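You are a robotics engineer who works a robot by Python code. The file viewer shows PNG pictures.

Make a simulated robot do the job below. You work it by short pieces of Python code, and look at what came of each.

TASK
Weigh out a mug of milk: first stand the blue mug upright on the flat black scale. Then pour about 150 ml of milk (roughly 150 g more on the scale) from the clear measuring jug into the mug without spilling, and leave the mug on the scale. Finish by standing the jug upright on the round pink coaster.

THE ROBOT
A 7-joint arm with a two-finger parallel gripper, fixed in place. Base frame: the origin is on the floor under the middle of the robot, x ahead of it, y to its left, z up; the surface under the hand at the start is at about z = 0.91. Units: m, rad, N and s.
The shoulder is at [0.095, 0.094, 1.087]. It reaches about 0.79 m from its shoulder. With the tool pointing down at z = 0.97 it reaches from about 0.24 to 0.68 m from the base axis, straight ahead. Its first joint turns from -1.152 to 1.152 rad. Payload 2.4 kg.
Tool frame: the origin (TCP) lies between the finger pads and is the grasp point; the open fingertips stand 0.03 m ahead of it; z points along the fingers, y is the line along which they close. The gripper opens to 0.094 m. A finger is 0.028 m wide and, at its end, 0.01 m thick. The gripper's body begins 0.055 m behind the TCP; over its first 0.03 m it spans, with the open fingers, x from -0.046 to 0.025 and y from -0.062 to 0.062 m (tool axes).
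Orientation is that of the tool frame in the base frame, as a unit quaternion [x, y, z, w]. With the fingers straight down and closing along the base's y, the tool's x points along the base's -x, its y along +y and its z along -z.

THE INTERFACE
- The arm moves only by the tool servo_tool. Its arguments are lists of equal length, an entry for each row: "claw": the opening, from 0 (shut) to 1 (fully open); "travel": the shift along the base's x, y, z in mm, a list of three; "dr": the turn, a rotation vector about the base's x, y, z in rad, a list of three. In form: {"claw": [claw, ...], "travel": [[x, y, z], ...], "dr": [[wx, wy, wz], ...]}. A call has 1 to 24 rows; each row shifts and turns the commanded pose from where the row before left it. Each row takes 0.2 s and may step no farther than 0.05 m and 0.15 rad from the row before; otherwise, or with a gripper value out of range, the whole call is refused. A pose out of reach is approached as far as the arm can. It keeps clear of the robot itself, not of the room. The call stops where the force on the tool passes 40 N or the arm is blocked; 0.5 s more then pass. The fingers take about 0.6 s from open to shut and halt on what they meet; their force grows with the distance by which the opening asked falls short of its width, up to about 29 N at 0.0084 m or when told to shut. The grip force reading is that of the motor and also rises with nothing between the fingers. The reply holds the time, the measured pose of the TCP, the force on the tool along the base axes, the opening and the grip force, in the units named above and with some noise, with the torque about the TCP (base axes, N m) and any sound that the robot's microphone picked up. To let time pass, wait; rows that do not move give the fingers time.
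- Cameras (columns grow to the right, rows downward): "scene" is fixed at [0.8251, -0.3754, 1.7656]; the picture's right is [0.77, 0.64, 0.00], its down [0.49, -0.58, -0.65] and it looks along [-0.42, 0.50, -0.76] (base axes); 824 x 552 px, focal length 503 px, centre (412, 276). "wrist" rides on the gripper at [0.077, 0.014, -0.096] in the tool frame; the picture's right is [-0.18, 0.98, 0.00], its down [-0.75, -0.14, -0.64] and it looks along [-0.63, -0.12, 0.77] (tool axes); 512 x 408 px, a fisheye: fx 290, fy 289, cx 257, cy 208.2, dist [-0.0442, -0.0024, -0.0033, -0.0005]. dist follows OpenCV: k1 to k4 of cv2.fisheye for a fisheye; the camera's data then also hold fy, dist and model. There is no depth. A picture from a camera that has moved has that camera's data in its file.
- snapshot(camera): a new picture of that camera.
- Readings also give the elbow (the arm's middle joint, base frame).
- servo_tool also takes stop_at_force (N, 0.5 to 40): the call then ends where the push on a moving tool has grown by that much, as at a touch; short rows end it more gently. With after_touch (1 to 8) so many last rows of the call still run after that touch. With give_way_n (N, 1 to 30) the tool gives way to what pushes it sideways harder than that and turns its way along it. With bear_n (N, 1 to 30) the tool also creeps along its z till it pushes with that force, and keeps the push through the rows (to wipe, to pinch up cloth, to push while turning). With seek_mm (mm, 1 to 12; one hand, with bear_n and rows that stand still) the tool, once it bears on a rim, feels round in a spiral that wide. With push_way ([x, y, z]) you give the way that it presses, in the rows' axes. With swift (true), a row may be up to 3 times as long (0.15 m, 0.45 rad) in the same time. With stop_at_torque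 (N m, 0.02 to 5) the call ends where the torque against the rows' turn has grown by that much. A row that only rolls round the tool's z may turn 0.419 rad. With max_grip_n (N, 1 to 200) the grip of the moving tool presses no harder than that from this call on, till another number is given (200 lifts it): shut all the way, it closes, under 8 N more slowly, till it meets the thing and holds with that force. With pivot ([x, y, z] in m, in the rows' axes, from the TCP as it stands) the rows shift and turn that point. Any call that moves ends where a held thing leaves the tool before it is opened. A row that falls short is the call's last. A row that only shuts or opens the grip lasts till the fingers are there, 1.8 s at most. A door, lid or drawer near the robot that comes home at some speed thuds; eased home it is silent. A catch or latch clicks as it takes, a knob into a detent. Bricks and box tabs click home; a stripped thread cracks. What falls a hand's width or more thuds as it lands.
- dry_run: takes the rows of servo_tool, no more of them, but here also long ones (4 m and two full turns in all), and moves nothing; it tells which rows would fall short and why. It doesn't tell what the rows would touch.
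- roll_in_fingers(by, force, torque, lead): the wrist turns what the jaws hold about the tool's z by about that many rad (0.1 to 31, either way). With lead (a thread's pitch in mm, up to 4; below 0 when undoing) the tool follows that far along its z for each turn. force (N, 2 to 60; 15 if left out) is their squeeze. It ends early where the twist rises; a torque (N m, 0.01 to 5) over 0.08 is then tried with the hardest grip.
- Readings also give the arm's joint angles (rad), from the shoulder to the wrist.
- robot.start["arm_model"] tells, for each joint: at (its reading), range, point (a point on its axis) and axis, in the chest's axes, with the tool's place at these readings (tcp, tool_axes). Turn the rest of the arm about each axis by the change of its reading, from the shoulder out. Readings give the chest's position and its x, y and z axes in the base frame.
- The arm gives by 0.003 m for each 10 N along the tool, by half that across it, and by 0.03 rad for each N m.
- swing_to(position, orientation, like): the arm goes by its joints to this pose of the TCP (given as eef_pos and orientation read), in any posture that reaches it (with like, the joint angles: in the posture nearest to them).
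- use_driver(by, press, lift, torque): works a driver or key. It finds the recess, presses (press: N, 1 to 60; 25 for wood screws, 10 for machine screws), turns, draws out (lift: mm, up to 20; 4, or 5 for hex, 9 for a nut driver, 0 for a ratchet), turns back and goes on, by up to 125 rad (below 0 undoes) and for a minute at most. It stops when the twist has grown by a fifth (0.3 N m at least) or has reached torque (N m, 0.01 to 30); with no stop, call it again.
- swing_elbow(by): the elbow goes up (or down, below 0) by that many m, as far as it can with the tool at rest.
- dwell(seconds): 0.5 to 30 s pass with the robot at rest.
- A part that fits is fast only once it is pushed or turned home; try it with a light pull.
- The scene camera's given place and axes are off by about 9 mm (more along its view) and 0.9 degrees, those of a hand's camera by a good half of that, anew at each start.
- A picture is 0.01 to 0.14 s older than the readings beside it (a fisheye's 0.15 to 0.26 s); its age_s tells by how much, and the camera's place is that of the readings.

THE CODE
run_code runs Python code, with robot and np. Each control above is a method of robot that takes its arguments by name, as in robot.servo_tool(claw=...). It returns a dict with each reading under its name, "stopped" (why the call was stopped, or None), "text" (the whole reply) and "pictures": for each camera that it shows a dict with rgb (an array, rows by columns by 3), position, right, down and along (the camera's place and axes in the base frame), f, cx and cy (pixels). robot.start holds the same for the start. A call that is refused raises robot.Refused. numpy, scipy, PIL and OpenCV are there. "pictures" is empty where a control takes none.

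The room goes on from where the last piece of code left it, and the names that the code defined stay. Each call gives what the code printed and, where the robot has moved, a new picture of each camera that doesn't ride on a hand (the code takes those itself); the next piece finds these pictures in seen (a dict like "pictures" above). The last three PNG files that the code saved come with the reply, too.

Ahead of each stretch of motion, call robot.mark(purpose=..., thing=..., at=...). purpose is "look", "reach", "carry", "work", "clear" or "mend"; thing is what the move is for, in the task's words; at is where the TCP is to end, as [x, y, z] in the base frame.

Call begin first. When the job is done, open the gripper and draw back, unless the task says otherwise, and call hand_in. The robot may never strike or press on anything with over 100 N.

Request:
begin()

```text
The code runs in /workdir/runs/start0.
time_s: 0.0
eef_pos: [0.2553, 0.3238, 1.2949]
orientation: [0.001, 1.0, 0.001, 0.0]
contact_force: [-0.5, 0.5, -0.3]
ft_torque: [-0.03, 0.0, 0.01]
width: 0.0943
grasp_force: 0.0
joint angles: [-0.778, -0.18, -0.017, 1.384, 0.0, 1.775, 0.958]
elbow: [0.1089, 0.1138, 1.4103]
chest position: [-0.0001, 0.0004, 1.1196]
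chest axes: [[1.0, 0.0, 0.0], [0.0, 1.0, 0.0], [0.0, 0.0, 1.0]]
at 0 s; pictures: scene
```

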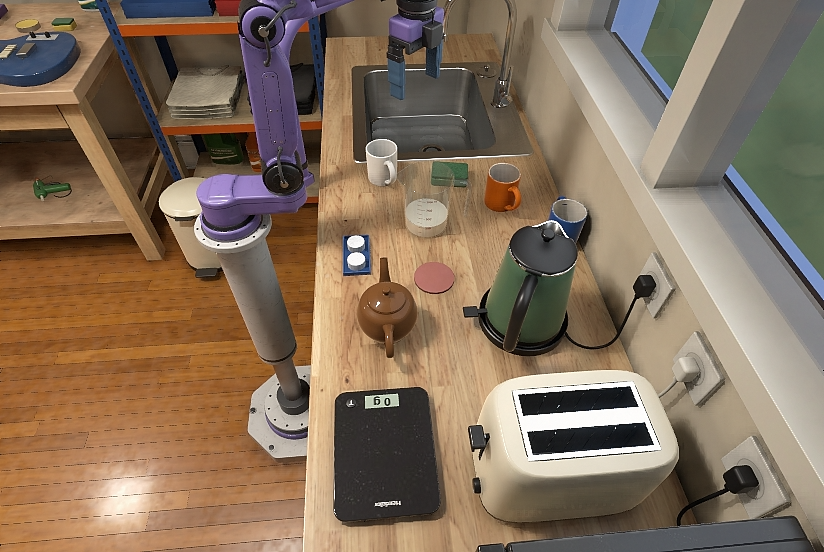

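```python
from PIL import Image
import cv2
print(robot.start.keys())
print(robot.start['arm_model'])
p=robot.start['pictures']['scene']
print({k:v for k,v in p.items() if k!='rgb'})
def crop(p,box,s,name):
    im=Image.fromarray(p['rgb']).crop(box); im=im.resize((im.width*s,im.height*s),Image.LANCZOS); im.save(name)
crop(p,(330,110,630,370),4,'a.png')
crop(p,(300,340,520,552),4,'b.png')
w=robot.snapshot(camera='wrist')
pw=w['pictures']['wrist']
print({k:v for k,v in pw.items() if k!='rgb'})
crop(pw,(0,0,512,408),2,'c.png')
```

```text
dict_keys(['stopped', 'text', 'time_s', 'eef_pos', 'orientation', 'contact_force', 'ft_torque', 'width', 'grasp_force', 'joint angles', 'elbow', 'chest position', 'chest axes', 'pictures', 'arm_model'])
{'at': [-0.77877, -0.17907, -0.01763, 1.38352, 0.0, 1.77552, 0.95836], 'range': [[-1.11701, 1.11701], [-2.25147, 2.25147], [-1.46608, 2.05949], [0.03491, 2.56563], [-2.86234, 2.86234], [-2.00713, 2.00713], [-3.00197, 3.00197]], 'point': [[0.0, 0.0, -0.113], [0.0954, 0.0941, -0.033], [0.0954, 0.0941, 0.0], [0.1077, 0.1116, 0.2916], [0.153, 0.1761, 0.3351], [0.256, 0.3225, 0.3723], [0.256, 0.3225, 0.3093]], 'axis': [[0.0, 0.0, -1.0], [0.0, 0.0, -1.0], [-0.818, 0.5753, 0.0], [-0.818, 0.5753, 0.0], [0.5632, 0.8009, 0.2035], [-0.818, 0.5752, 0.0], [0.0001, 0.0002, -1.0]], 'slides': [False, False, False, False, False, False, False], 'tcp': [0.256, 0.3225, 0.1743], 'tool_axes': [[-1.0, 0.0004, -0.0001], [0.0004, 1.0, 0.0002], [0.0001, 0.0002, -1.0]]}
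{'position': array([ 0.8251, -0.3754,  1.7656]), 'right': array([0.7652, 0.6438, 0.    ]), 'down': array([ 0.4905, -0.5831, -0.6476]), 'along': array([-0.4169,  0.4956, -0.7619]), 'f': 503.2, 'cx': 412.0, 'cy': 276.0, 'age_s': 0.098}
{'position': array([0.1797, 0.3374, 1.3898]), 'right': array([ 0.1843,  0.9828, -0.001 ]), 'down': array([ 0.7533, -0.1406,  0.6425]), 'along': array([ 0.6313, -0.1191, -0.7663]), 'f': 290.0, 'cx': 257.0, 'cy': 208.2, 'fy': 289.0, 'dist': array([-0.0442, -0.0024, -0.0033, -0.0005]), 'model': 'fisheye', 'age_s': 0.197}
at 0 s; pictures: a.png, b.png, c.png
```

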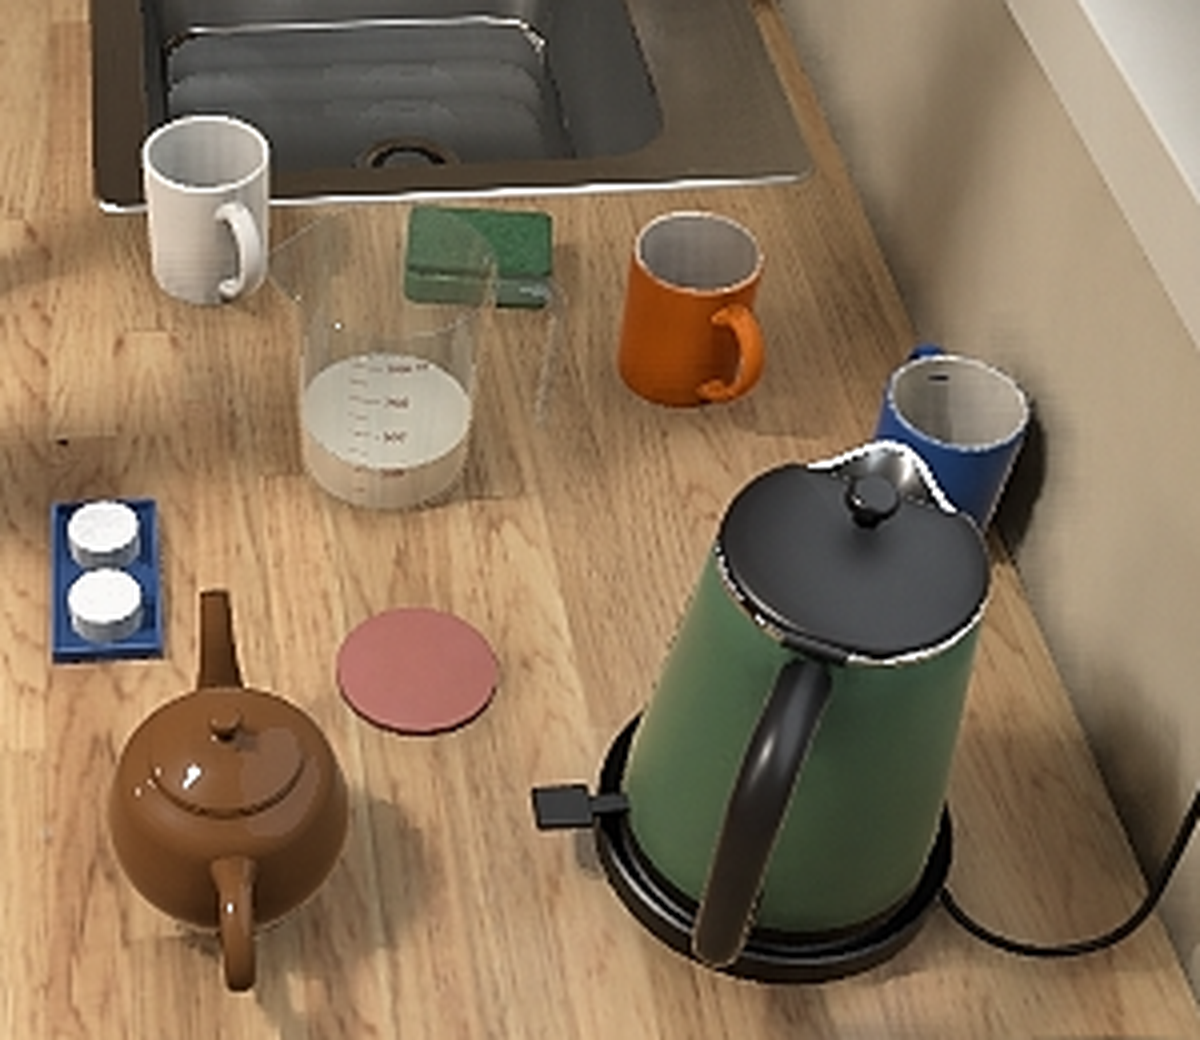

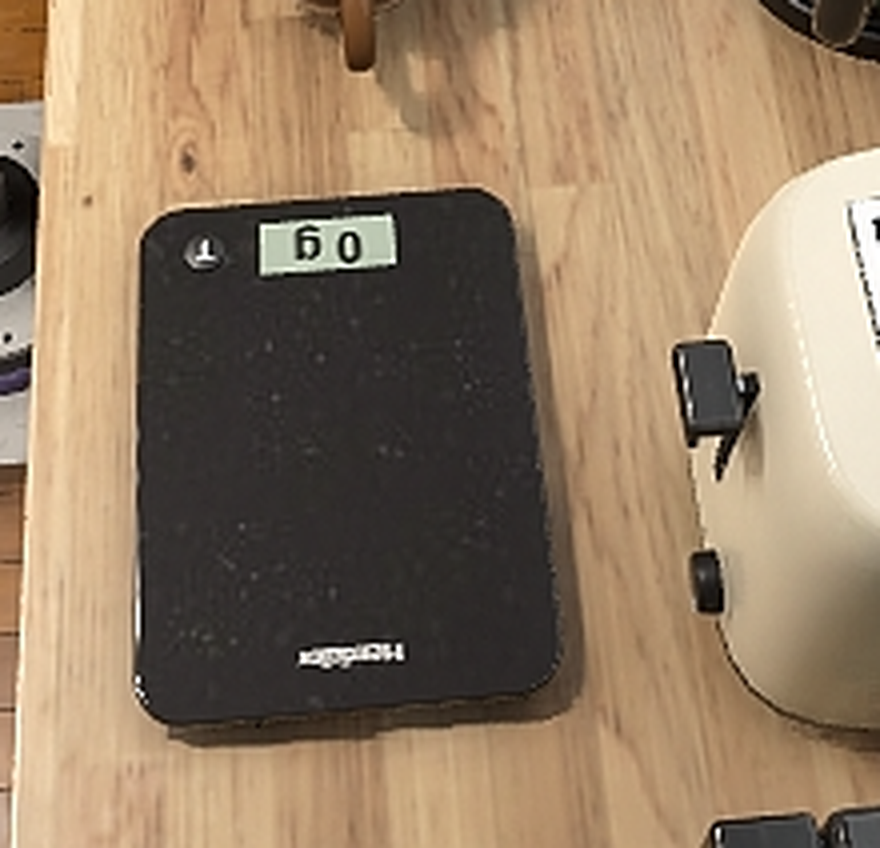

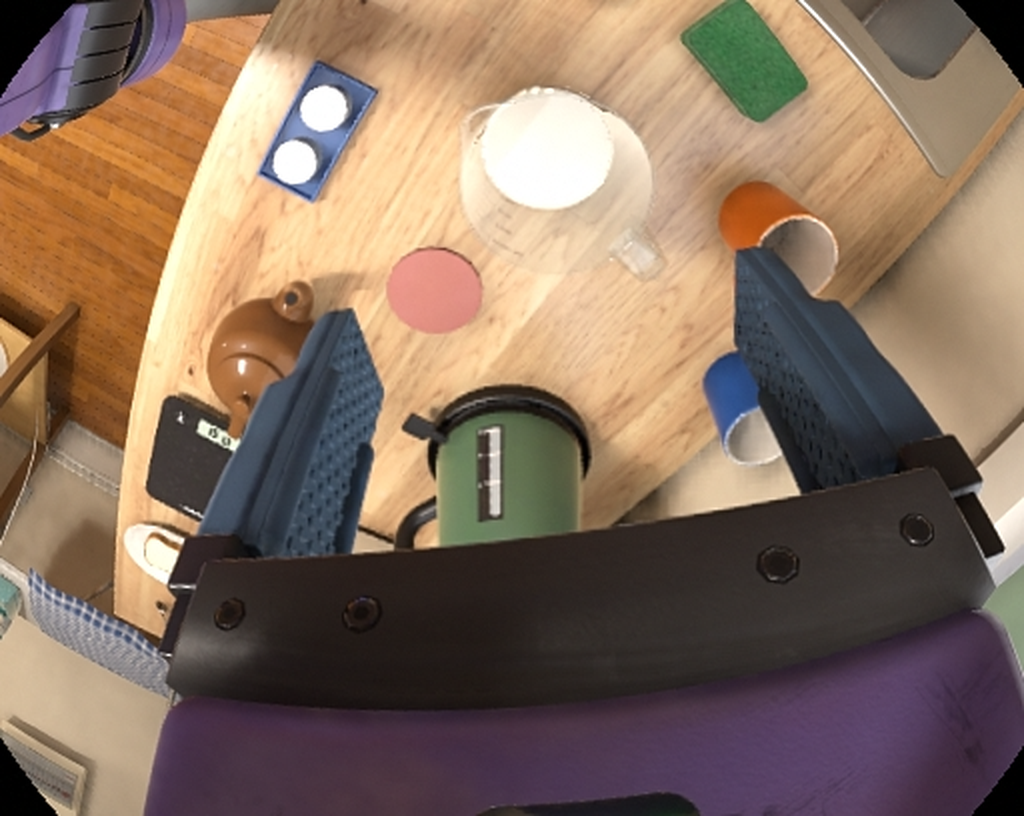

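```python
from scipy.spatial.transform import Rotation as Rot
np.set_printoptions(precision=4,suppress=True,linewidth=150)
def ray(p,u,v):
    if p.get('model')=='fisheye':
        K=np.array([[p['f'],0,p['cx']],[0,p['fy'],p['cy']],[0,0,1]])
        x,y=cv2.fisheye.undistortPoints(np.array([[[u,v]]],float),K,np.array(p['dist']))[0,0]
    else:
        x=(u-p['cx'])/p['f']; y=(v-p['cy'])/p['f']
    d=np.array(p['right'])*x+np.array(p['down'])*y+np.array(p['along'])
    return np.array(p['position']),d/np.linalg.norm(d)
def onz(p,u,v,z):
    o,d=ray(p,u,v); return o+d*(z-o[2])/d[2]
def proj(p,X):
    X=np.atleast_2d(X)-np.array(p['position'])
    c=np.stack([X@np.array(p['right']),X@np.array(p['down']),X@np.array(p['along'])],1)
    if p.get('model')=='fisheye':
        r=np.hypot(c[:,0],c[:,1]); th=np.arctan2(r,c[:,2]); k=p['dist']
        td=th*(1+k[0]*th**2+k[1]*th**4+k[2]*th**6+k[3]*th**8)
        return np.stack([p['cx']+p['f']*td*c[:,0]/np.maximum(r,1e-9),p['cy']+p['fy']*td*c[:,1]/np.maximum(r,1e-9)],1)
    return np.stack([p['cx']+p['f']*c[:,0]/c[:,2],p['cy']+p['f']*c[:,1]/c[:,2]],1)
def tri(obs):
    A=np.zeros((3,3));b=np.zeros(3);R=[]
    for p,u,v in obs:
        o,d=ray(p,u,v);M=np.eye(3)-np.outer(d,d);A+=M;b+=M@o;R.append((M,o))
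    X=np.linalg.solve(A,b);return X,[float(np.linalg.norm(M@(X-o))) for M,o in R]
ps=p; pw0=pw
A=lambda x,y:(330+x/4-.375,110+y/4-.375)
B=lambda x,y:(300+x/4-.375,340+y/4-.375)
C=lambda x,y:(x/2-.25,y/2-.25)
print('coaster',tri([(ps,*A(417,669)),(pw,*C(435,290))]))
print('tealight1',tri([(ps,*A(103,526)),(pw,*C(324,108))]))
print('tealight2',tri([(ps,*A(105,595)),(pw,*C(295,162))]))
print('lever',tri([(ps,*A(560,805)),(pw,*C(417,427))]))
print('blue rim',tri([(ps,*A(957,402)),(pw,*C(757,435))]))
print('orange rim',tri([(ps,*A(698,252)),(pw,*C(795,256))]))
print('milk',tri([(ps,*A(386,411)),(pw,*C(547,150))]))
print('tare',tri([(ps,*B(204,253)),(pw,*C(180,417))]))
print('spout',tri([(ps,*A(270,255)),(pw,*C(468,113))]))
print('handle',tri([(ps,*A(555,287)),(pw,*C(653,270))]))
for n,q in dict(s1=B(140,212),s2=B(510,183),s3=B(565,690),s4=B(135,727),disp=B(328,245)).items(): print(n,onz(ps,*q,0.93))
for q in [(318,200),(305,540),(535,160),(690,500)]: print('edge',onz(ps,*q,0.91))
crop(ps,(385,150,485,250),10,'a.png')
crop(pw,(210,25,350,155),8,'b.png')
crop(ps,(535,185,605,255),12,'c.png')
```

```text
coaster (array([0.402 , 0.2143, 0.9133]), [0.007386330221325553, 0.007386330221325468])
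tealight1 (array([0.2059, 0.1697, 0.9291]), [0.008241867007560404, 0.008241867007560326])
tealight2 (array([0.2445, 0.1312, 0.9296]), [0.007872258255140534, 0.007872258255140572])
lever (array([0.5307, 0.1651, 0.9506]), [0.006971321149333122, 0.006971321149333033])
blue rim (array([0.5542, 0.4956, 1.0078]), [0.004481941278839327, 0.0044819412788393385])
orange rim (array([0.3704, 0.5161, 1.0074]), [0.005441403469164557, 0.005441403469164508])
milk (array([0.2803, 0.3365, 0.9493]), [0.007835691336791876, 0.007835691336791968])
tare (array([ 0.481 , -0.1287,  0.9314]), [0.0054185512840421775, 0.005418551284042112])
spout (array([0.2241, 0.2972, 1.059 ]), [0.006211251022169268, 0.006211251022169225])
handle (array([0.3504, 0.3932, 1.0455]), [0.005703482553698202, 0.0057034825536980555])
s1 [ 0.4395 -0.1358  0.93  ]
s2 [ 0.5592 -0.016   0.93  ]
s3 [ 0.7131 -0.1724  0.93  ]
s4 [ 0.5946 -0.2896  0.93  ]
disp [ 0.5159 -0.0928  0.93  ]
edge [0.0084 0.2216 0.91  ]
edge [ 0.5748 -0.3344  0.91  ]
edge [0.3461 0.7243 0.91  ]
edge [1.0078 0.1067 0.91  ]
at 0 s; pictures: a.png, b.png, c.png
```

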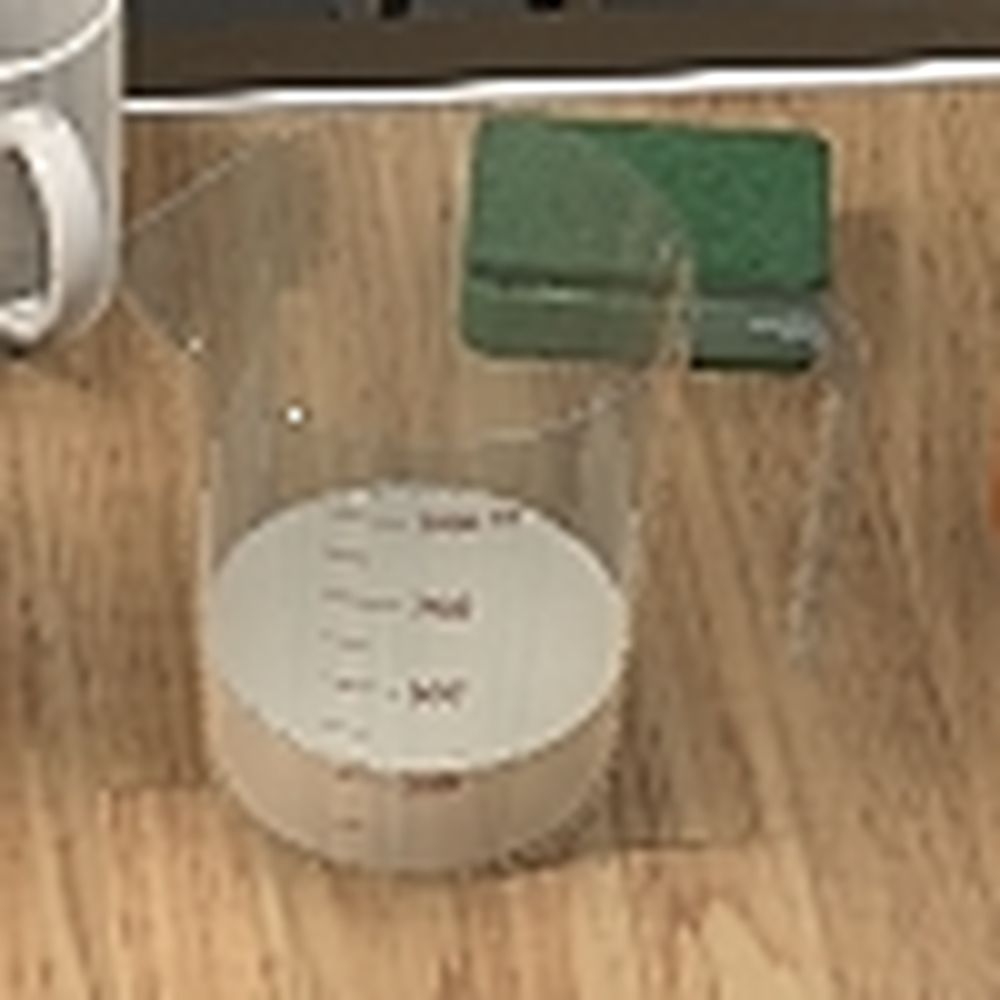

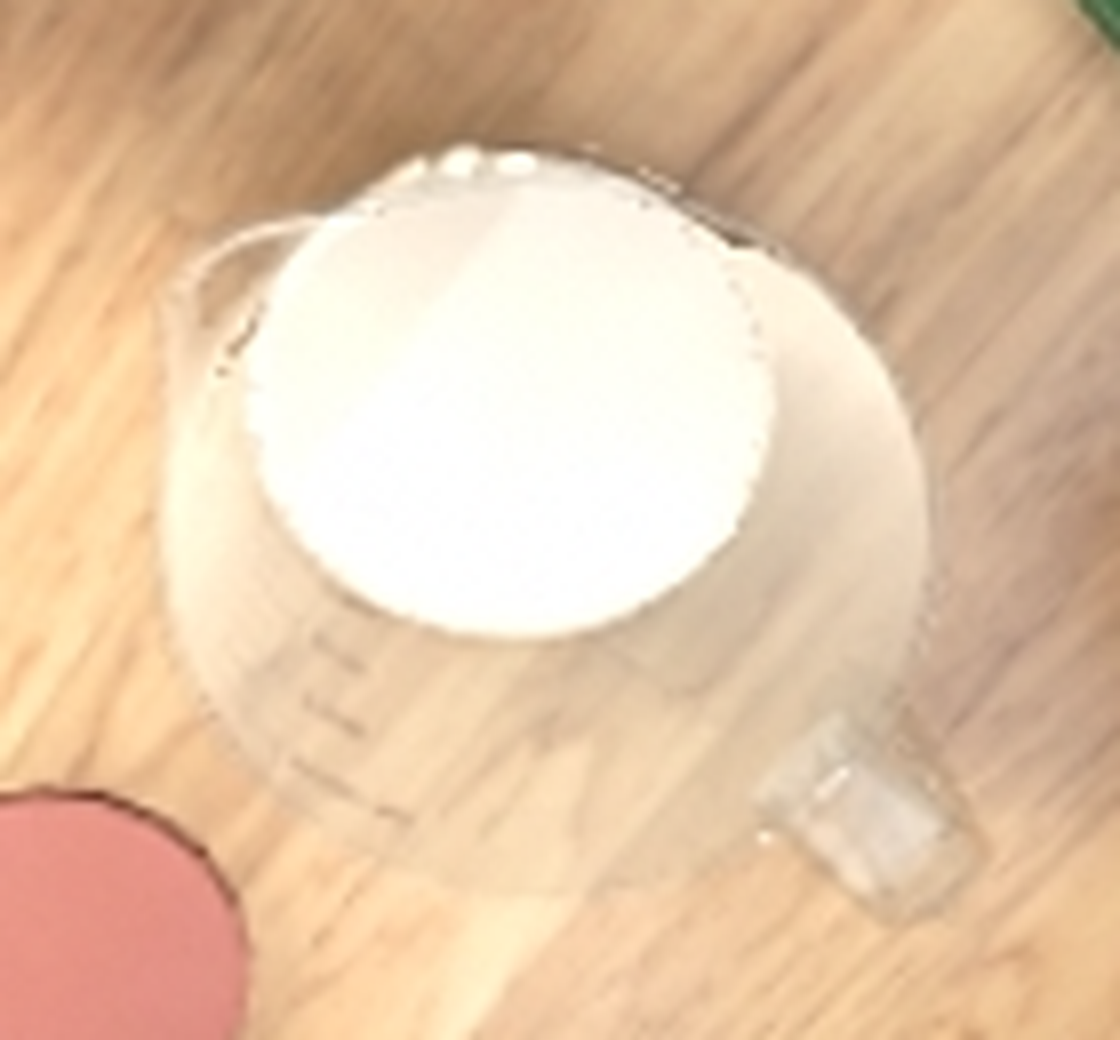

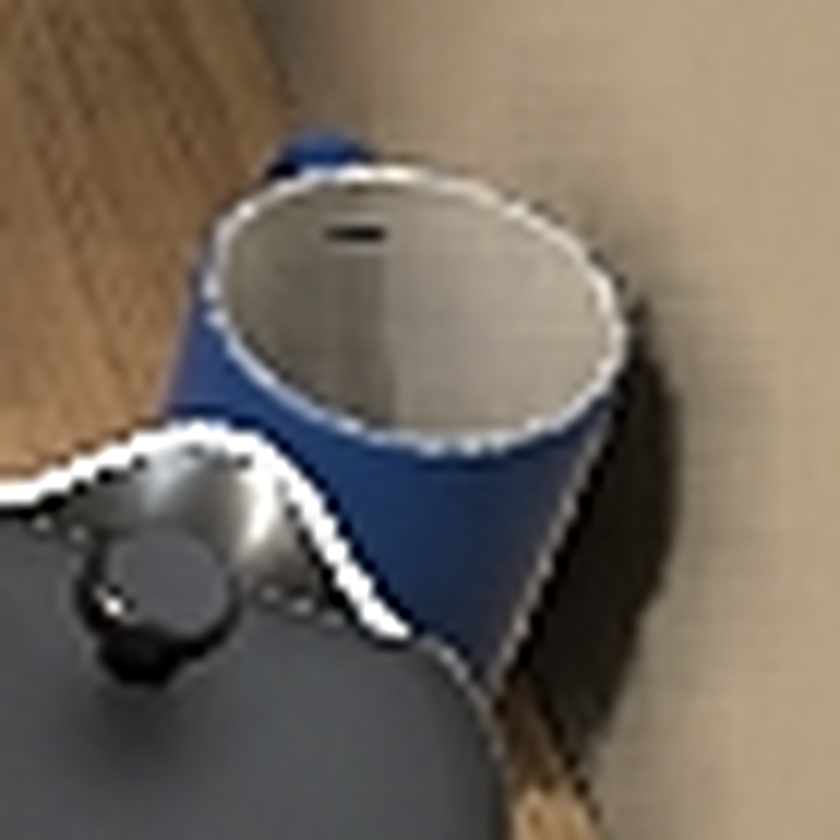

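```python
from scipy.optimize import least_squares
am=robot.start['arm_model']; CH=np.array([0,0,1.1196])
q0=np.array(am['at']); RNG=np.array(am['range']); PT=np.array(am['point']); AX=np.array(am['axis']); AX/=np.linalg.norm(AX,axis=1)[:,None]
def fk(q,full=False):
    R=np.eye(3);t=np.zeros(3);pts=[]
    for i in range(7):
        pts.append(R@PT[i]+t+CH)
        Ri=Rot.from_rotvec(AX[i]*(q[i]-q0[i])).as_matrix()
        t=t+R@(PT[i]-Ri@PT[i]); R=R@Ri
    P=R@np.array(am['tcp'])+t+CH; Rt=R@np.array(am['tool_axes']).T
    return (P,Rt,np.array(pts)) if full else (P,Rt)
def ik(P,R,qs,w=0.003):
    def f(q):
        p_,R_=fk(q); return np.r_[(p_-P)*5,Rot.from_matrix(R_@R.T).as_rotvec(),w*(q-qs)]
    r=least_squares(f,np.clip(qs,RNG[:,0]+1e-3,RNG[:,1]-1e-3),bounds=(RNG[:,0],RNG[:,1]))
    return r.x,np.linalg.norm(r.fun[:3])/5,np.linalg.norm(r.fun[3:6])
U=np.array([1,1,0])/2**.5; V=np.array([-1,1,0])/2**.5; Z=np.array([0,0,1.])
uv=lambda X:np.array([X@U,X@V,X[2]])
def az(a): a=np.radians(a); return np.array([np.cos(a),np.sin(a),0])
def toolR(a,t):
    # heading a (deg), outward tilt t (deg); camera on the near side
    h=az(a);t=np.radians(t); z=h*np.sin(t)-Z*np.cos(t); x=-h*np.cos(t)-Z*np.sin(t); return np.stack([x,np.cross(z,x),z],1)
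D=lambda x,y:(535+x/12-.46,185+y/12-.46)
rim=[D(210,285),D(240,205),D(370,173),D(520,210),D(620,330),D(590,410),D(470,445),D(330,420),D(250,365)]
def circ(P):
    P=np.array(P)[:,:2]; r=least_squares(lambda x:np.linalg.norm(P-x[:2],axis=1)-x[2],[*P.mean(0),.04]); return r.x,np.abs(r.fun).max()
for z in (1.0,1.01): print(z,circ([onz(ps,*q,z) for q in rim]))
for z in (0.97,0.98,0.99): print(onz(ps,*D(320,135),z))
print('wall',uv(onz(ps,*D(270,60),.91)),uv(onz(ps,*D(590,790),.91)))
for t in (0,15,25,35,45):
    print(t,ik(np.array([.554,.496,.985]),toolR(42,t),q0))
for t in (0,-15,-25,-30,-35,-45):
    print(t,ik(np.array([.35,.39,1.02]),toolR(37,t),q0))
for i in range(5):
    s=robot.snapshot(camera='scene'); print(s['text'][:300].replace('\n',' | '))
```

```text
1.0 (array([0.5509, 0.4987, 0.0379]), np.float64(0.0014732209987531053))
1.01 (array([0.5545, 0.4872, 0.0374]), np.float64(0.0014539783014702878))
[0.5012 0.5661 0.97  ]
[0.5052 0.5542 0.98  ]
[0.5093 0.5424 0.99  ]
wall [0.7836 0.1386 0.91  ] [ 0.7863 -0.0805  0.91  ]
0 (array([-0.7304,  0.0002,  1.3745,  0.1895, -0.0001,  1.4517, -0.0027]), np.float64(0.025460296261479776), np.float64(0.1259989493380415))
15 (array([-0.7025, -0.0341,  1.3138,  0.3246, -0.0011,  1.2412,  0.004 ]), np.float64(2.697994281981573e-05), np.float64(0.00012635941313746005))
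25 (array([-0.5916, -0.1734,  1.0643,  0.8792, -0.0197,  0.762 ,  0.0432]), np.float64(2.5254381451373254e-06), np.float64(1.5239814875838921e-05))
35 (array([-0.5046, -0.2849,  0.9728,  1.1336, -0.0788,  0.4263,  0.1182]), np.float64(1.9741138194067564e-06), np.float64(2.6610292455015826e-05))
45 (array([-0.4953, -0.2999,  0.9256,  1.3256, -0.3953,  0.1148,  0.437 ]), np.float64(1.9022332802207465e-06), np.float64(2.5944420236345174e-05))
0 (array([-0.624 , -0.2882,  0.5087,  1.7182, -0.0001,  0.9147,  0.2666]), np.float64(1.6879860686128906e-06), np.float64(1.4814837414883535e-05))
-15 (array([-0.6532, -0.22  ,  0.6678,  1.4639,  0.0611,  1.2658,  0.2017]), np.float64(1.1054230271379148e-06), np.float64(9.111555688637928e-06))
-25 (array([-0.6702, -0.1828,  0.7908,  1.2819,  0.0873,  1.4973,  0.182 ]), np.float64(1.2338574186512905e-06), np.float64(8.447254566655311e-06))
-30 (array([-0.6785, -0.1659,  0.857 ,  1.1863,  0.0989,  1.6132,  0.1769]), np.float64(1.6084065147479985e-06), np.float64(9.741236963250163e-06))
-35 (array([-0.6869, -0.1495,  0.9264,  1.0868,  0.1103,  1.7297,  0.1745]), np.float64(2.196094439320373e-06), np.float64(1.1977312132577183e-05))
-45 (array([-0.7056, -0.1167,  1.077 ,  0.8707,  0.1351,  1.9682,  0.1781]), np.float64(4.232821476614206e-06), np.float64(1.903809060856518e-05))
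taken
taken
taken
taken
taken
at 0 s; pictures: none, as the robot has not moved
```

```python
def onu(p,a,b,u):
    o,d=ray(p,a,b); return o+d*(u-o@U)/(d@U)
for u in (.785,.76,.74): print('sill',u,uv(onu(ps,640,185,u)),uv(onu(ps,824,420,u)),uv(onu(ps,824,385,u)))
for z in (1.1,1.13,1.16): print('kettle lid',z,onz(ps,*A(855,555),z),'spout',onz(ps,*A(885,445),z))
print('kettle base',circ([onz(ps,*A(*q),.925) for q in [(597,800),(640,715),(640,910),(790,975),(920,925),(952,850)]]))
for z in (1.0,1.02,1.04): print('teapot',z,onz(ps,*A(226,722),z))
print('teapot c',onz(ps,*A(229,806),.96))
for z in (1.07,1.1): print('toaster',z,[uv(onz(ps,*q,z)) for q in [(513,390),(633,381),(662,450),(525,460),(492,400),(500,470)]])
print('toaster base',[uv(onz(ps,*q,.915)) for q in [(474,440),(482,502),(510,521)]])
crop(ps,(500,0,824,400),3,'a.png')
crop(pw,(300,80,512,300),5,'b.png')
crop(ps,(200,0,520,260),4,'c.png')
```

```text
sill 0.785 [ 0.785  -0.1796  1.1853] [ 0.785  -0.653   1.2468] [ 0.785  -0.6252  1.2741]
sill 0.76 [ 0.76   -0.2155  1.2164] [ 0.76   -0.6634  1.2746] [ 0.76   -0.6372  1.3004]
sill 0.74 [ 0.74   -0.2441  1.2412] [ 0.74   -0.6718  1.2968] [ 0.74   -0.6468  1.3214]
kettle lid 1.1 [0.6015 0.2621 1.1   ] spout [0.5752 0.3347 1.1   ]
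kettle lid 1.13 [0.6115 0.2334 1.13  ] spout [0.5864 0.3027 1.13  ]
kettle lid 1.16 [0.6216 0.2046 1.16  ] spout [0.5977 0.2707 1.16  ]
kettle base (array([0.6065, 0.2377, 0.0912]), np.float64(0.0016378338340908155))
teapot 1.0 [0.3908 0.0624 1.    ]
teapot 1.02 [0.4022 0.051  1.02  ]
teapot 1.04 [0.4135 0.0396 1.04  ]
teapot c [0.405  0.0466 0.96  ]
toaster 1.07 [array([ 0.5023, -0.4998,  1.07  ]), array([ 0.6899, -0.5006,  1.07  ]), array([ 0.6905, -0.6089,  1.07  ]), array([ 0.4959, -0.6062,  1.07  ]), array([ 0.4674, -0.5133,  1.07  ]), array([ 0.4587, -0.6168,  1.07  ])]
toaster 1.1 [array([ 0.4944, -0.5148,  1.1   ]), array([ 0.6738, -0.5156,  1.1   ]), array([ 0.6745, -0.6193,  1.1   ]), array([ 0.4882, -0.6167,  1.1   ]), array([ 0.4609, -0.5278,  1.1   ]), array([ 0.4526, -0.6268,  1.1   ])]
toaster base [array([ 0.4553, -0.5103,  0.915 ]), array([ 0.4512, -0.6127,  0.915 ]), array([ 0.49  , -0.6444,  0.915 ])]
at 0 s; pictures: a.png, b.png, c.png
```

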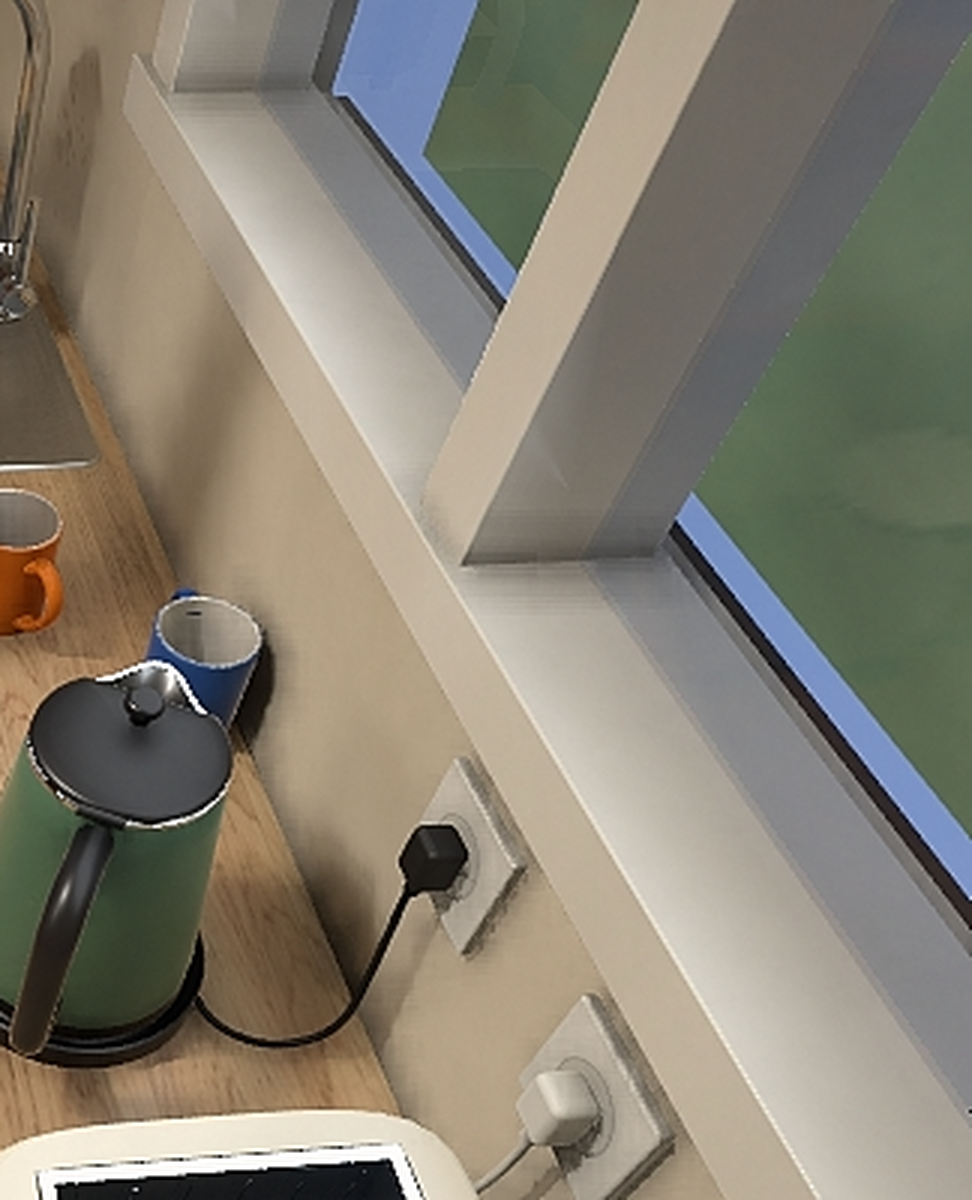

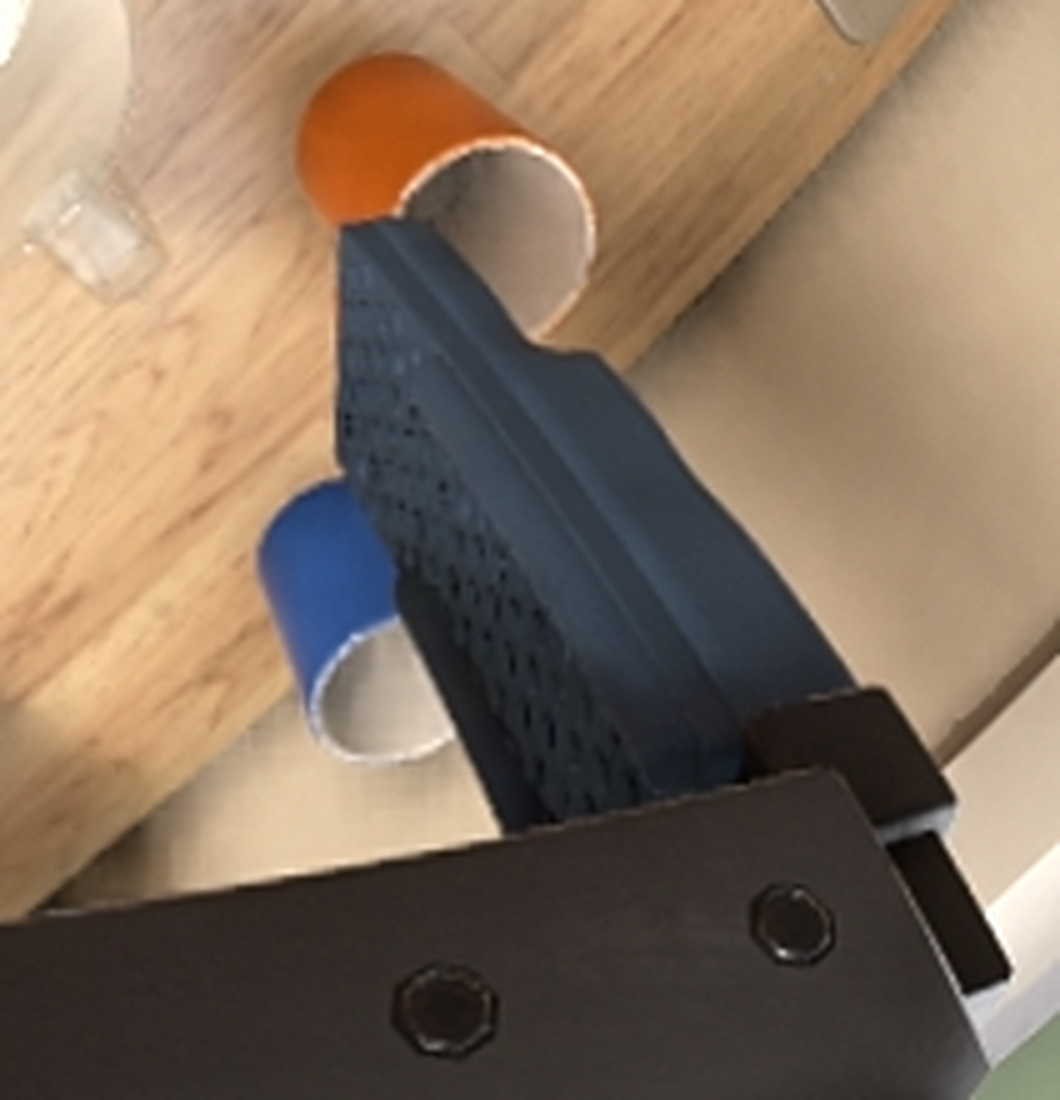

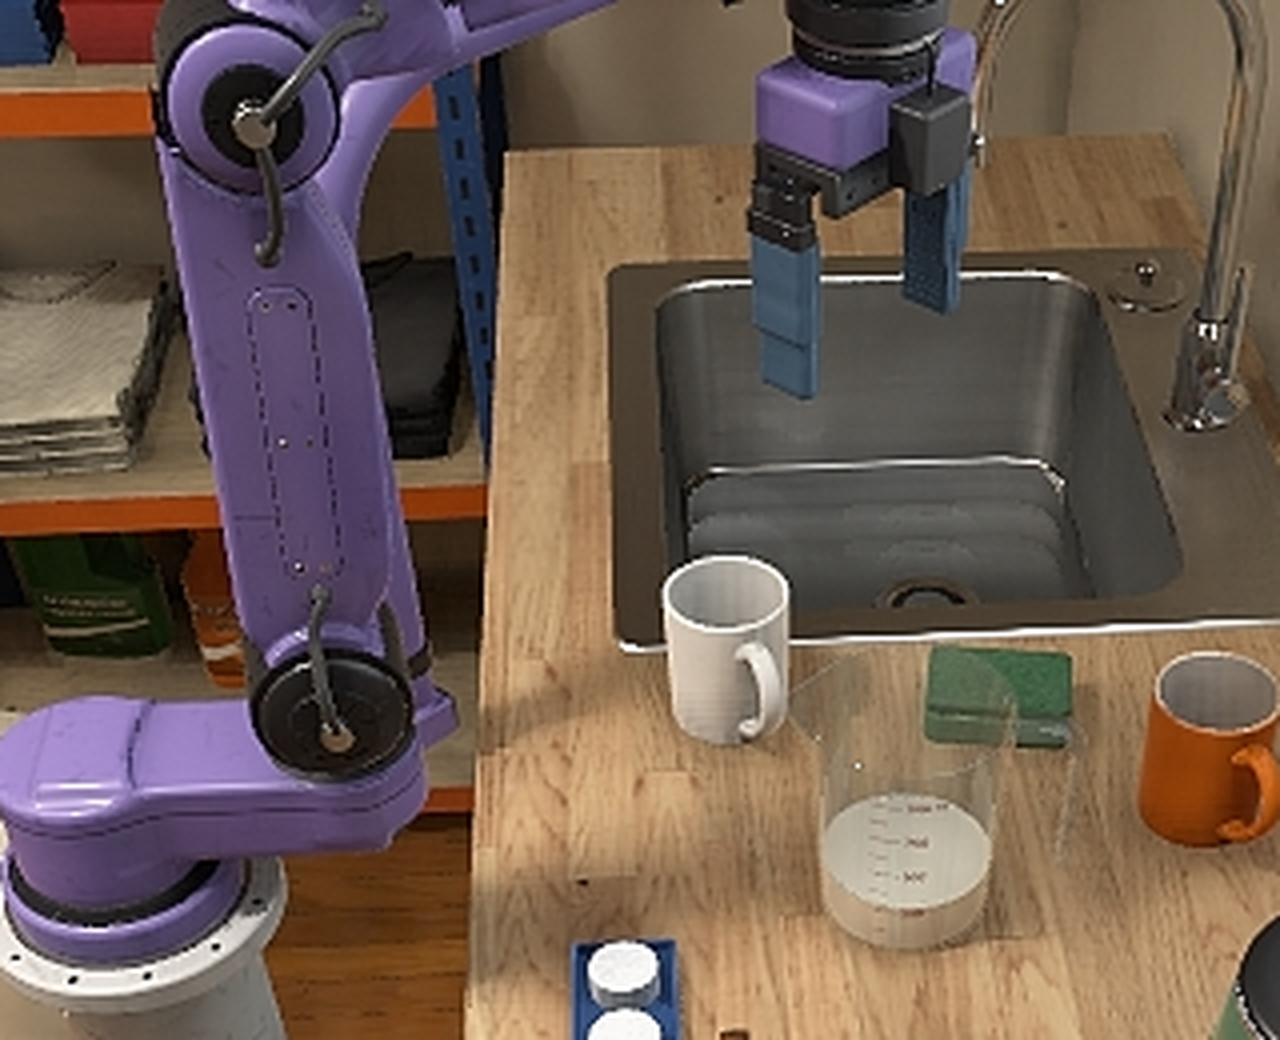

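```python
from scipy.interpolate import CubicSpline, PchipInterpolator
from scipy.spatial.transform import RotationSpline, Slerp
W=lambda u,v,z:U*u+V*v+Z*z
S=dict(P=np.array(am['tcp'])+CH,R=np.array(am['tool_axes']).T,c=1.0)
S['R']=Rot.from_matrix(S['R']).as_matrix()
def plan(Ps,Rs,claw=None,vmax=.045,wmax=.13,n=None,ramp=.3):
    Ps=np.array([S['P']]+list(Ps)); Rr=Rot.from_matrix(np.array([S['R']]+list(Rs)))
    d=np.maximum(np.linalg.norm(np.diff(Ps,axis=0),axis=1)/vmax,(Rr[1:]*Rr[:-1].inv()).magnitude()/wmax)+1e-6
    s=np.r_[0,np.cumsum(d)]; Q=np.array([uv(x) for x in Ps])
    fp0=PchipInterpolator(s,Q); fp=lambda t:fp0(t)@np.stack([U,V,Z])
    fr0=PchipInterpolator(s,(Rr*Rr[0].inv()).as_rotvec()); fr=lambda t:Rot.from_rotvec(fr0(t))*Rr[0]
    ss=np.linspace(0,s[-1],400); pp=fp(ss); rr=fr(ss)
    L=np.r_[0,np.cumsum(np.maximum(np.linalg.norm(np.diff(pp,axis=0),axis=1)/vmax,(rr[1:]*rr[:-1].inv()).magnitude()/wmax)+1e-9)]
    if n is None: n=max(2,int(np.ceil(L[-1]/(1-ramp))))
    t=np.linspace(0,1,1001); v=np.clip(np.minimum(t,1-t)/ramp,0,1); v=v*v*(3-2*v); c=np.cumsum(v); c=(c-c[0])/(c[-1]-c[0])
    k=np.interp(np.interp(np.linspace(0,1,n+1),t,c)*L[-1],L,ss)
    cl=np.linspace(S['c'],S['c'] if claw is None else claw,n+1)[1:]
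    return fp(k),fr(k),cl
def rows(pl):
    P,R,cl=pl
    return dict(claw=[float(x) for x in cl],travel=(np.diff(P,axis=0)*1000).tolist(),dr=(R[1:]*R[:-1].inv()).as_rotvec().tolist())
def rep(r):
    P=np.array(r['eef_pos']);R=Rot.from_quat(r['orientation'])
    print('t',r['time_s'],'stop',r['stopped'],'uvz',uv(P),'err mm',(P-S['P'])*1000,'rot err',(R*Rot.from_matrix(S['R']).inv()).as_rotvec(),'\n F',r['contact_force'],'T',r['ft_torque'],'w',r['width'],'g',r['grasp_force'],'q',r['joint angles'])
def run(pl,**kw):
    r=robot.servo_tool(**rows(pl),**kw)
    if r['stopped']:
        print(r['text']); S.update(P=np.array(r['eef_pos']),R=Rot.from_quat(r['orientation']).as_matrix(),c=float(pl[2][-1]))
    else: S.update(P=pl[0][-1].copy(),R=pl[1][-1].as_matrix(),c=float(pl[2][-1]))
    S['r']=r; rep(r); return r
def snap(c,n=1):
    L=[robot.snapshot(camera=c)['pictures'][c] for i in range(n)]
    p=dict(L[-1]); p['rgb']=np.mean([x['rgb'] for x in L],0).round().astype(np.uint8); return p
Rm=toolR(45,30); Pp=W(.70,-.077,1.08)
pl=plan([Pp],[Rm],claw=.45)
d=robot.dry_run(**rows(pl)); print(len(pl[2]),d['text'])
ps0=snap('scene',6); pw0=snap('wrist',6)
robot.mark(purpose='reach',thing='blue mug',at=W(.738,-.079,1.0).tolist())
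r=run(pl); print(r['text'])
pw1=snap('wrist'); pw1=snap('wrist',3); crop(pw1,(0,0,512,408),3,'a.png')
```

```text
13 every row is in reach
t 2.9 stop None uvz [ 0.7004 -0.0752  1.0829] err mm [-1.022   1.5725  2.9   ] rot err [-0.0025  0.0016 -0.0019] 
 F [-0.8, 1.3, -0.3] T [-0.01, 0.01, 0.01] w 0.0423 g 0.1 q [-0.476, -0.239, 0.726, 1.192, 0.049, 0.703, -0.096]
time_s: 2.9
eef_pos: [0.5484, 0.4421, 1.0829]
orientation: [-0.369, 0.893, 0.098, 0.238]
contact_force: [-0.8, 1.3, -0.3]
ft_torque: [-0.01, 0.01, 0.01]
width: 0.0423
grasp_force: 0.1
joint angles: [-0.476, -0.239, 0.726, 1.192, 0.049, 0.703, -0.096]
elbow: [0.2791, 0.199, 1.3213]
joints allow a turn about the tool's z of: [3.316, -2.967]
chest position: [-0.0001, 0.0004, 1.1196]
chest axes: [[1.0, 0.0, 0.0], [0.0, 1.0, 0.0], [0.0, 0.0, 1.0]]
at 3 s; pictures: scene, a.png
```

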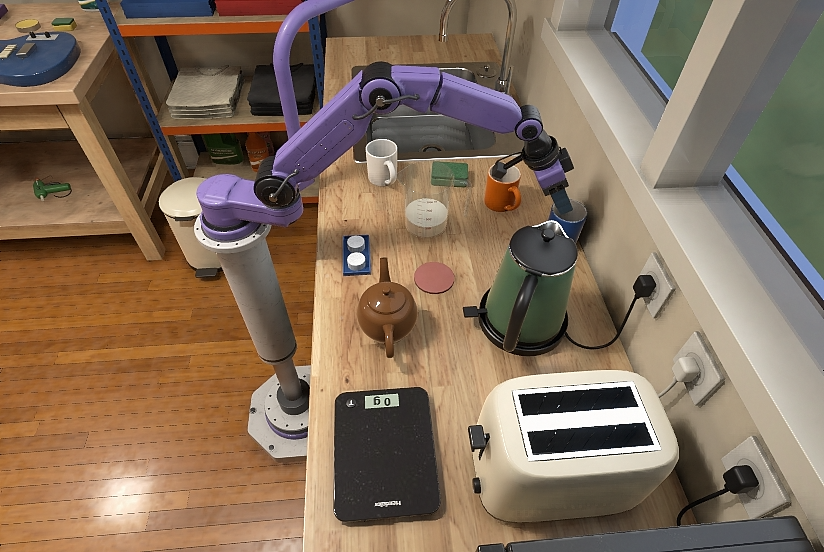

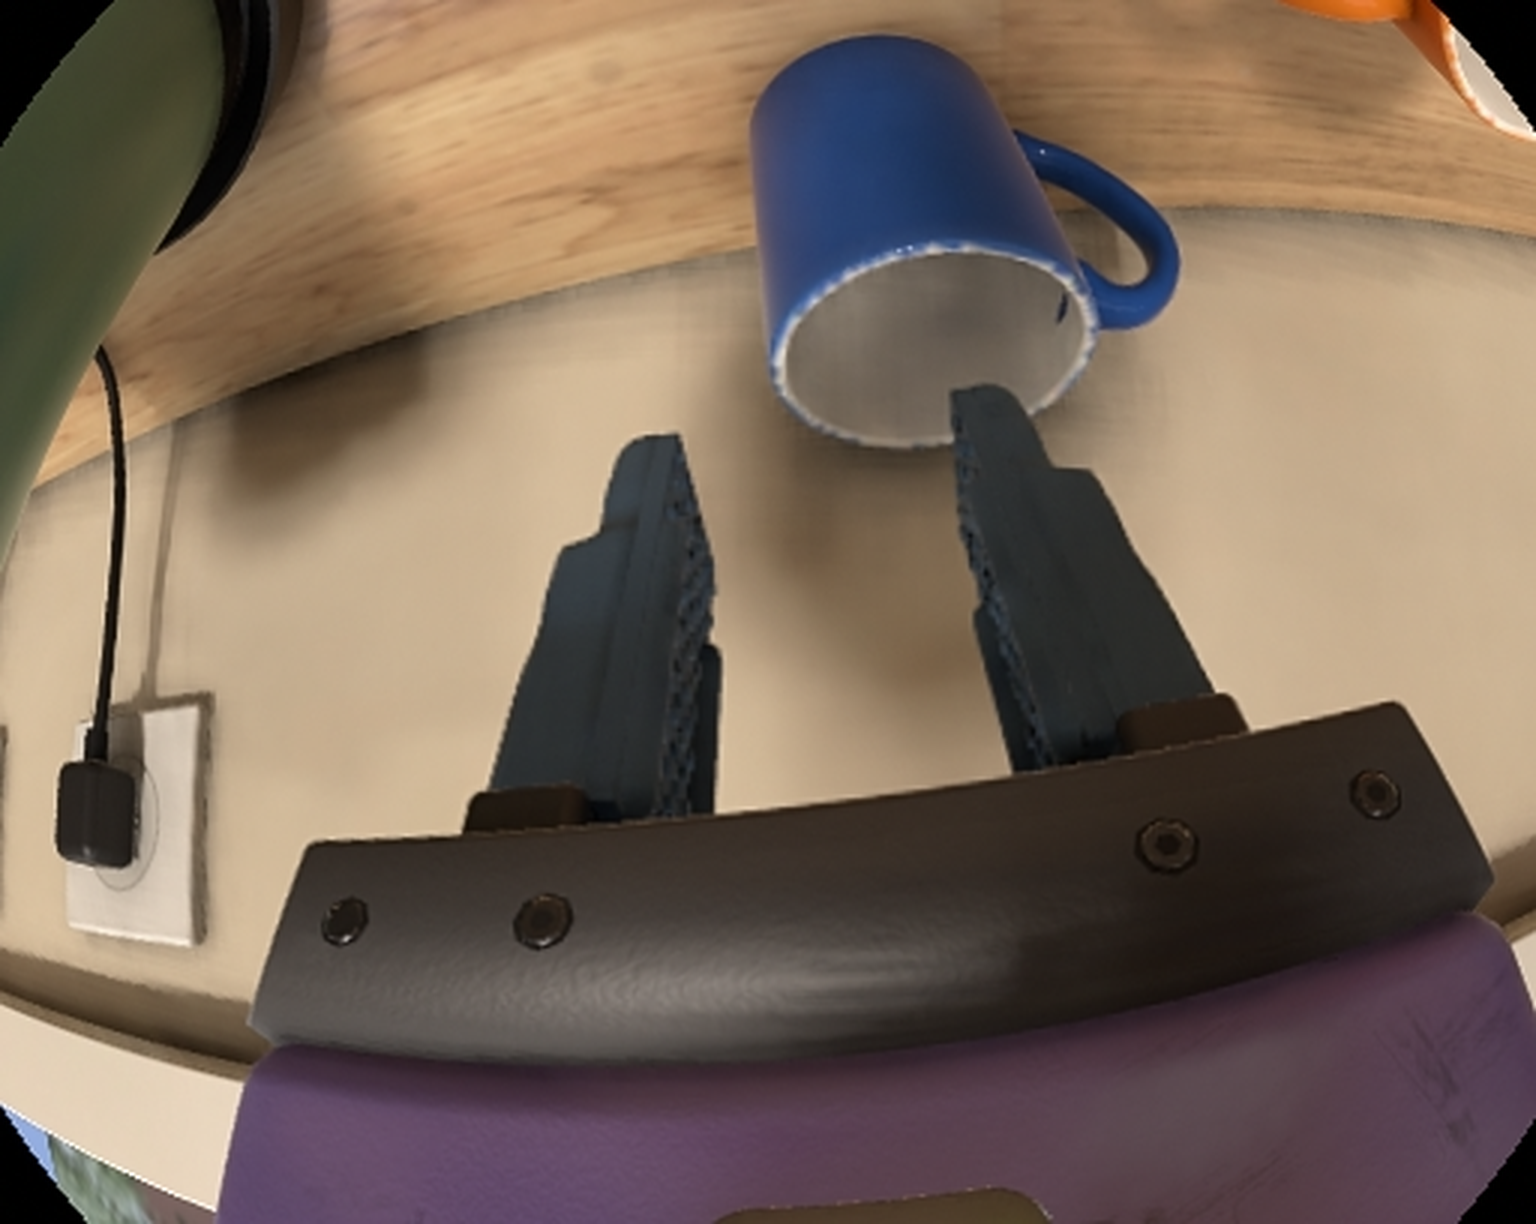

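```python
E=lambda x,y:(x/3-1/3,y/3-1/3)
r1=r; ps1=snap('scene',4)
def pose(r): return np.array(r['eef_pos']),Rot.from_quat(r['orientation']).as_matrix()
P1,R1=pose(r1);P0,R0=pose(robot.start)
for p_,P_,R_,w_ in ((pw1,P1,R1,.0423),(pw0,P0,R0,.0943)):
    print('cam in tool',R_.T@(p_['position']-P_),R_.T@p_['along'])
    print(proj(p_,[P_+R_@np.array([x,s*w_/2,.03]) for x in (.014,-.014) for s in (-1,1)]))
print(E(679,435),E(951,392),E(714,570),E(957,520)); print(C(352,310),(367.8,125.2),C(383,390),(367,168))
rimw=[E(*q) for q in [(777,368),(800,310),(860,268),(940,247),(1020,255),(1075,288),(1093,330),(1070,380),(900,443),(830,428),(790,402)]]
basew=[E(*q) for q in [(760,92),(790,61),(835,41),(885,35),(930,44),(965,66)]]
for z in (.995,1.0,1.005,1.01,1.015):
    c,e=circ([uv(onz(pw1,*q,z)) for q in rimw]); print(z,c,e)
for z in (.905,.91,.915): print('base',circ([uv(onz(pw1,*q,z)) for q in basew]))
print('wall',[uv(onz(pw1,*E(*q),.91)) for q in [(60,475),(400,337),(740,252),(1200,207),(1500,230)]])
for p_,P_,R_,w_ in ((ps1,P1,R1,.0423),(ps0,P0,R0,.0943)):
    print(proj(p_,[P_+R_@np.array([x,s*w_/2,.03]) for x in (.014,-.014) for s in (-1,1)]))
crop(ps1,(480,110,600,250),8,'a.png'); crop(ps0,(375,0,465,110),10,'b.png')
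```

```text
cam in tool [ 0.0769  0.0135 -0.0939] [-0.632  -0.12    0.7656]
[[211.5018 152.2312]
 [297.5857 138.0439]
 [225.414  196.3614]
 [303.2784 184.8661]]
cam in tool [ 0.0756  0.0136 -0.0949] [-0.6315 -0.1194  0.7661]
[[163.5518 158.9908]
 [349.2187 128.9055]
 [180.8094 200.5332]
 [349.8576 175.8834]]
(226.0, 144.66666666666666) (316.6666666666667, 130.33333333333331) (237.66666666666666, 189.66666666666666) (318.6666666666667, 173.0)
(175.75, 154.75) (367.8, 125.2) (191.25, 194.75) (367, 168)
0.995 [ 0.763  -0.0363  0.0404] 0.0007088616546088652
1.0 [ 0.7563 -0.0372  0.0389] 0.0006818265037011328
1.005 [ 0.7496 -0.0382  0.0373] 0.0006547913527865379
1.01 [ 0.7429 -0.0391  0.0358] 0.0006277562018782504
1.015 [ 0.7362 -0.0401  0.0343] 0.0006007210509994323
base (array([ 0.7574, -0.0384,  0.0383]), np.float64(0.00016009287125273025))
base (array([ 0.7535, -0.0389,  0.0374]), np.float64(0.0001564724986092142))
base (array([ 0.7497, -0.0394,  0.0366]), np.float64(0.00015285212627570016))
wall [array([ 0.796 , -0.4488,  0.91  ]), array([ 0.7977, -0.2194,  0.91  ]), array([ 0.7981, -0.0877,  0.91  ]), array([0.7975, 0.0805, 0.91  ]), array([0.7974, 0.2507, 0.91  ])]
[[564.6056 212.3809]
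 [559.0884 199.0286]
 [577.6411 206.7087]
 [571.7433 193.3854]]
[[397.698   94.3159]
 [429.1521  74.9799]
 [409.0126  99.4431]
 [440.3057  79.6344]]
at 3 s; pictures: a.png, b.png
```

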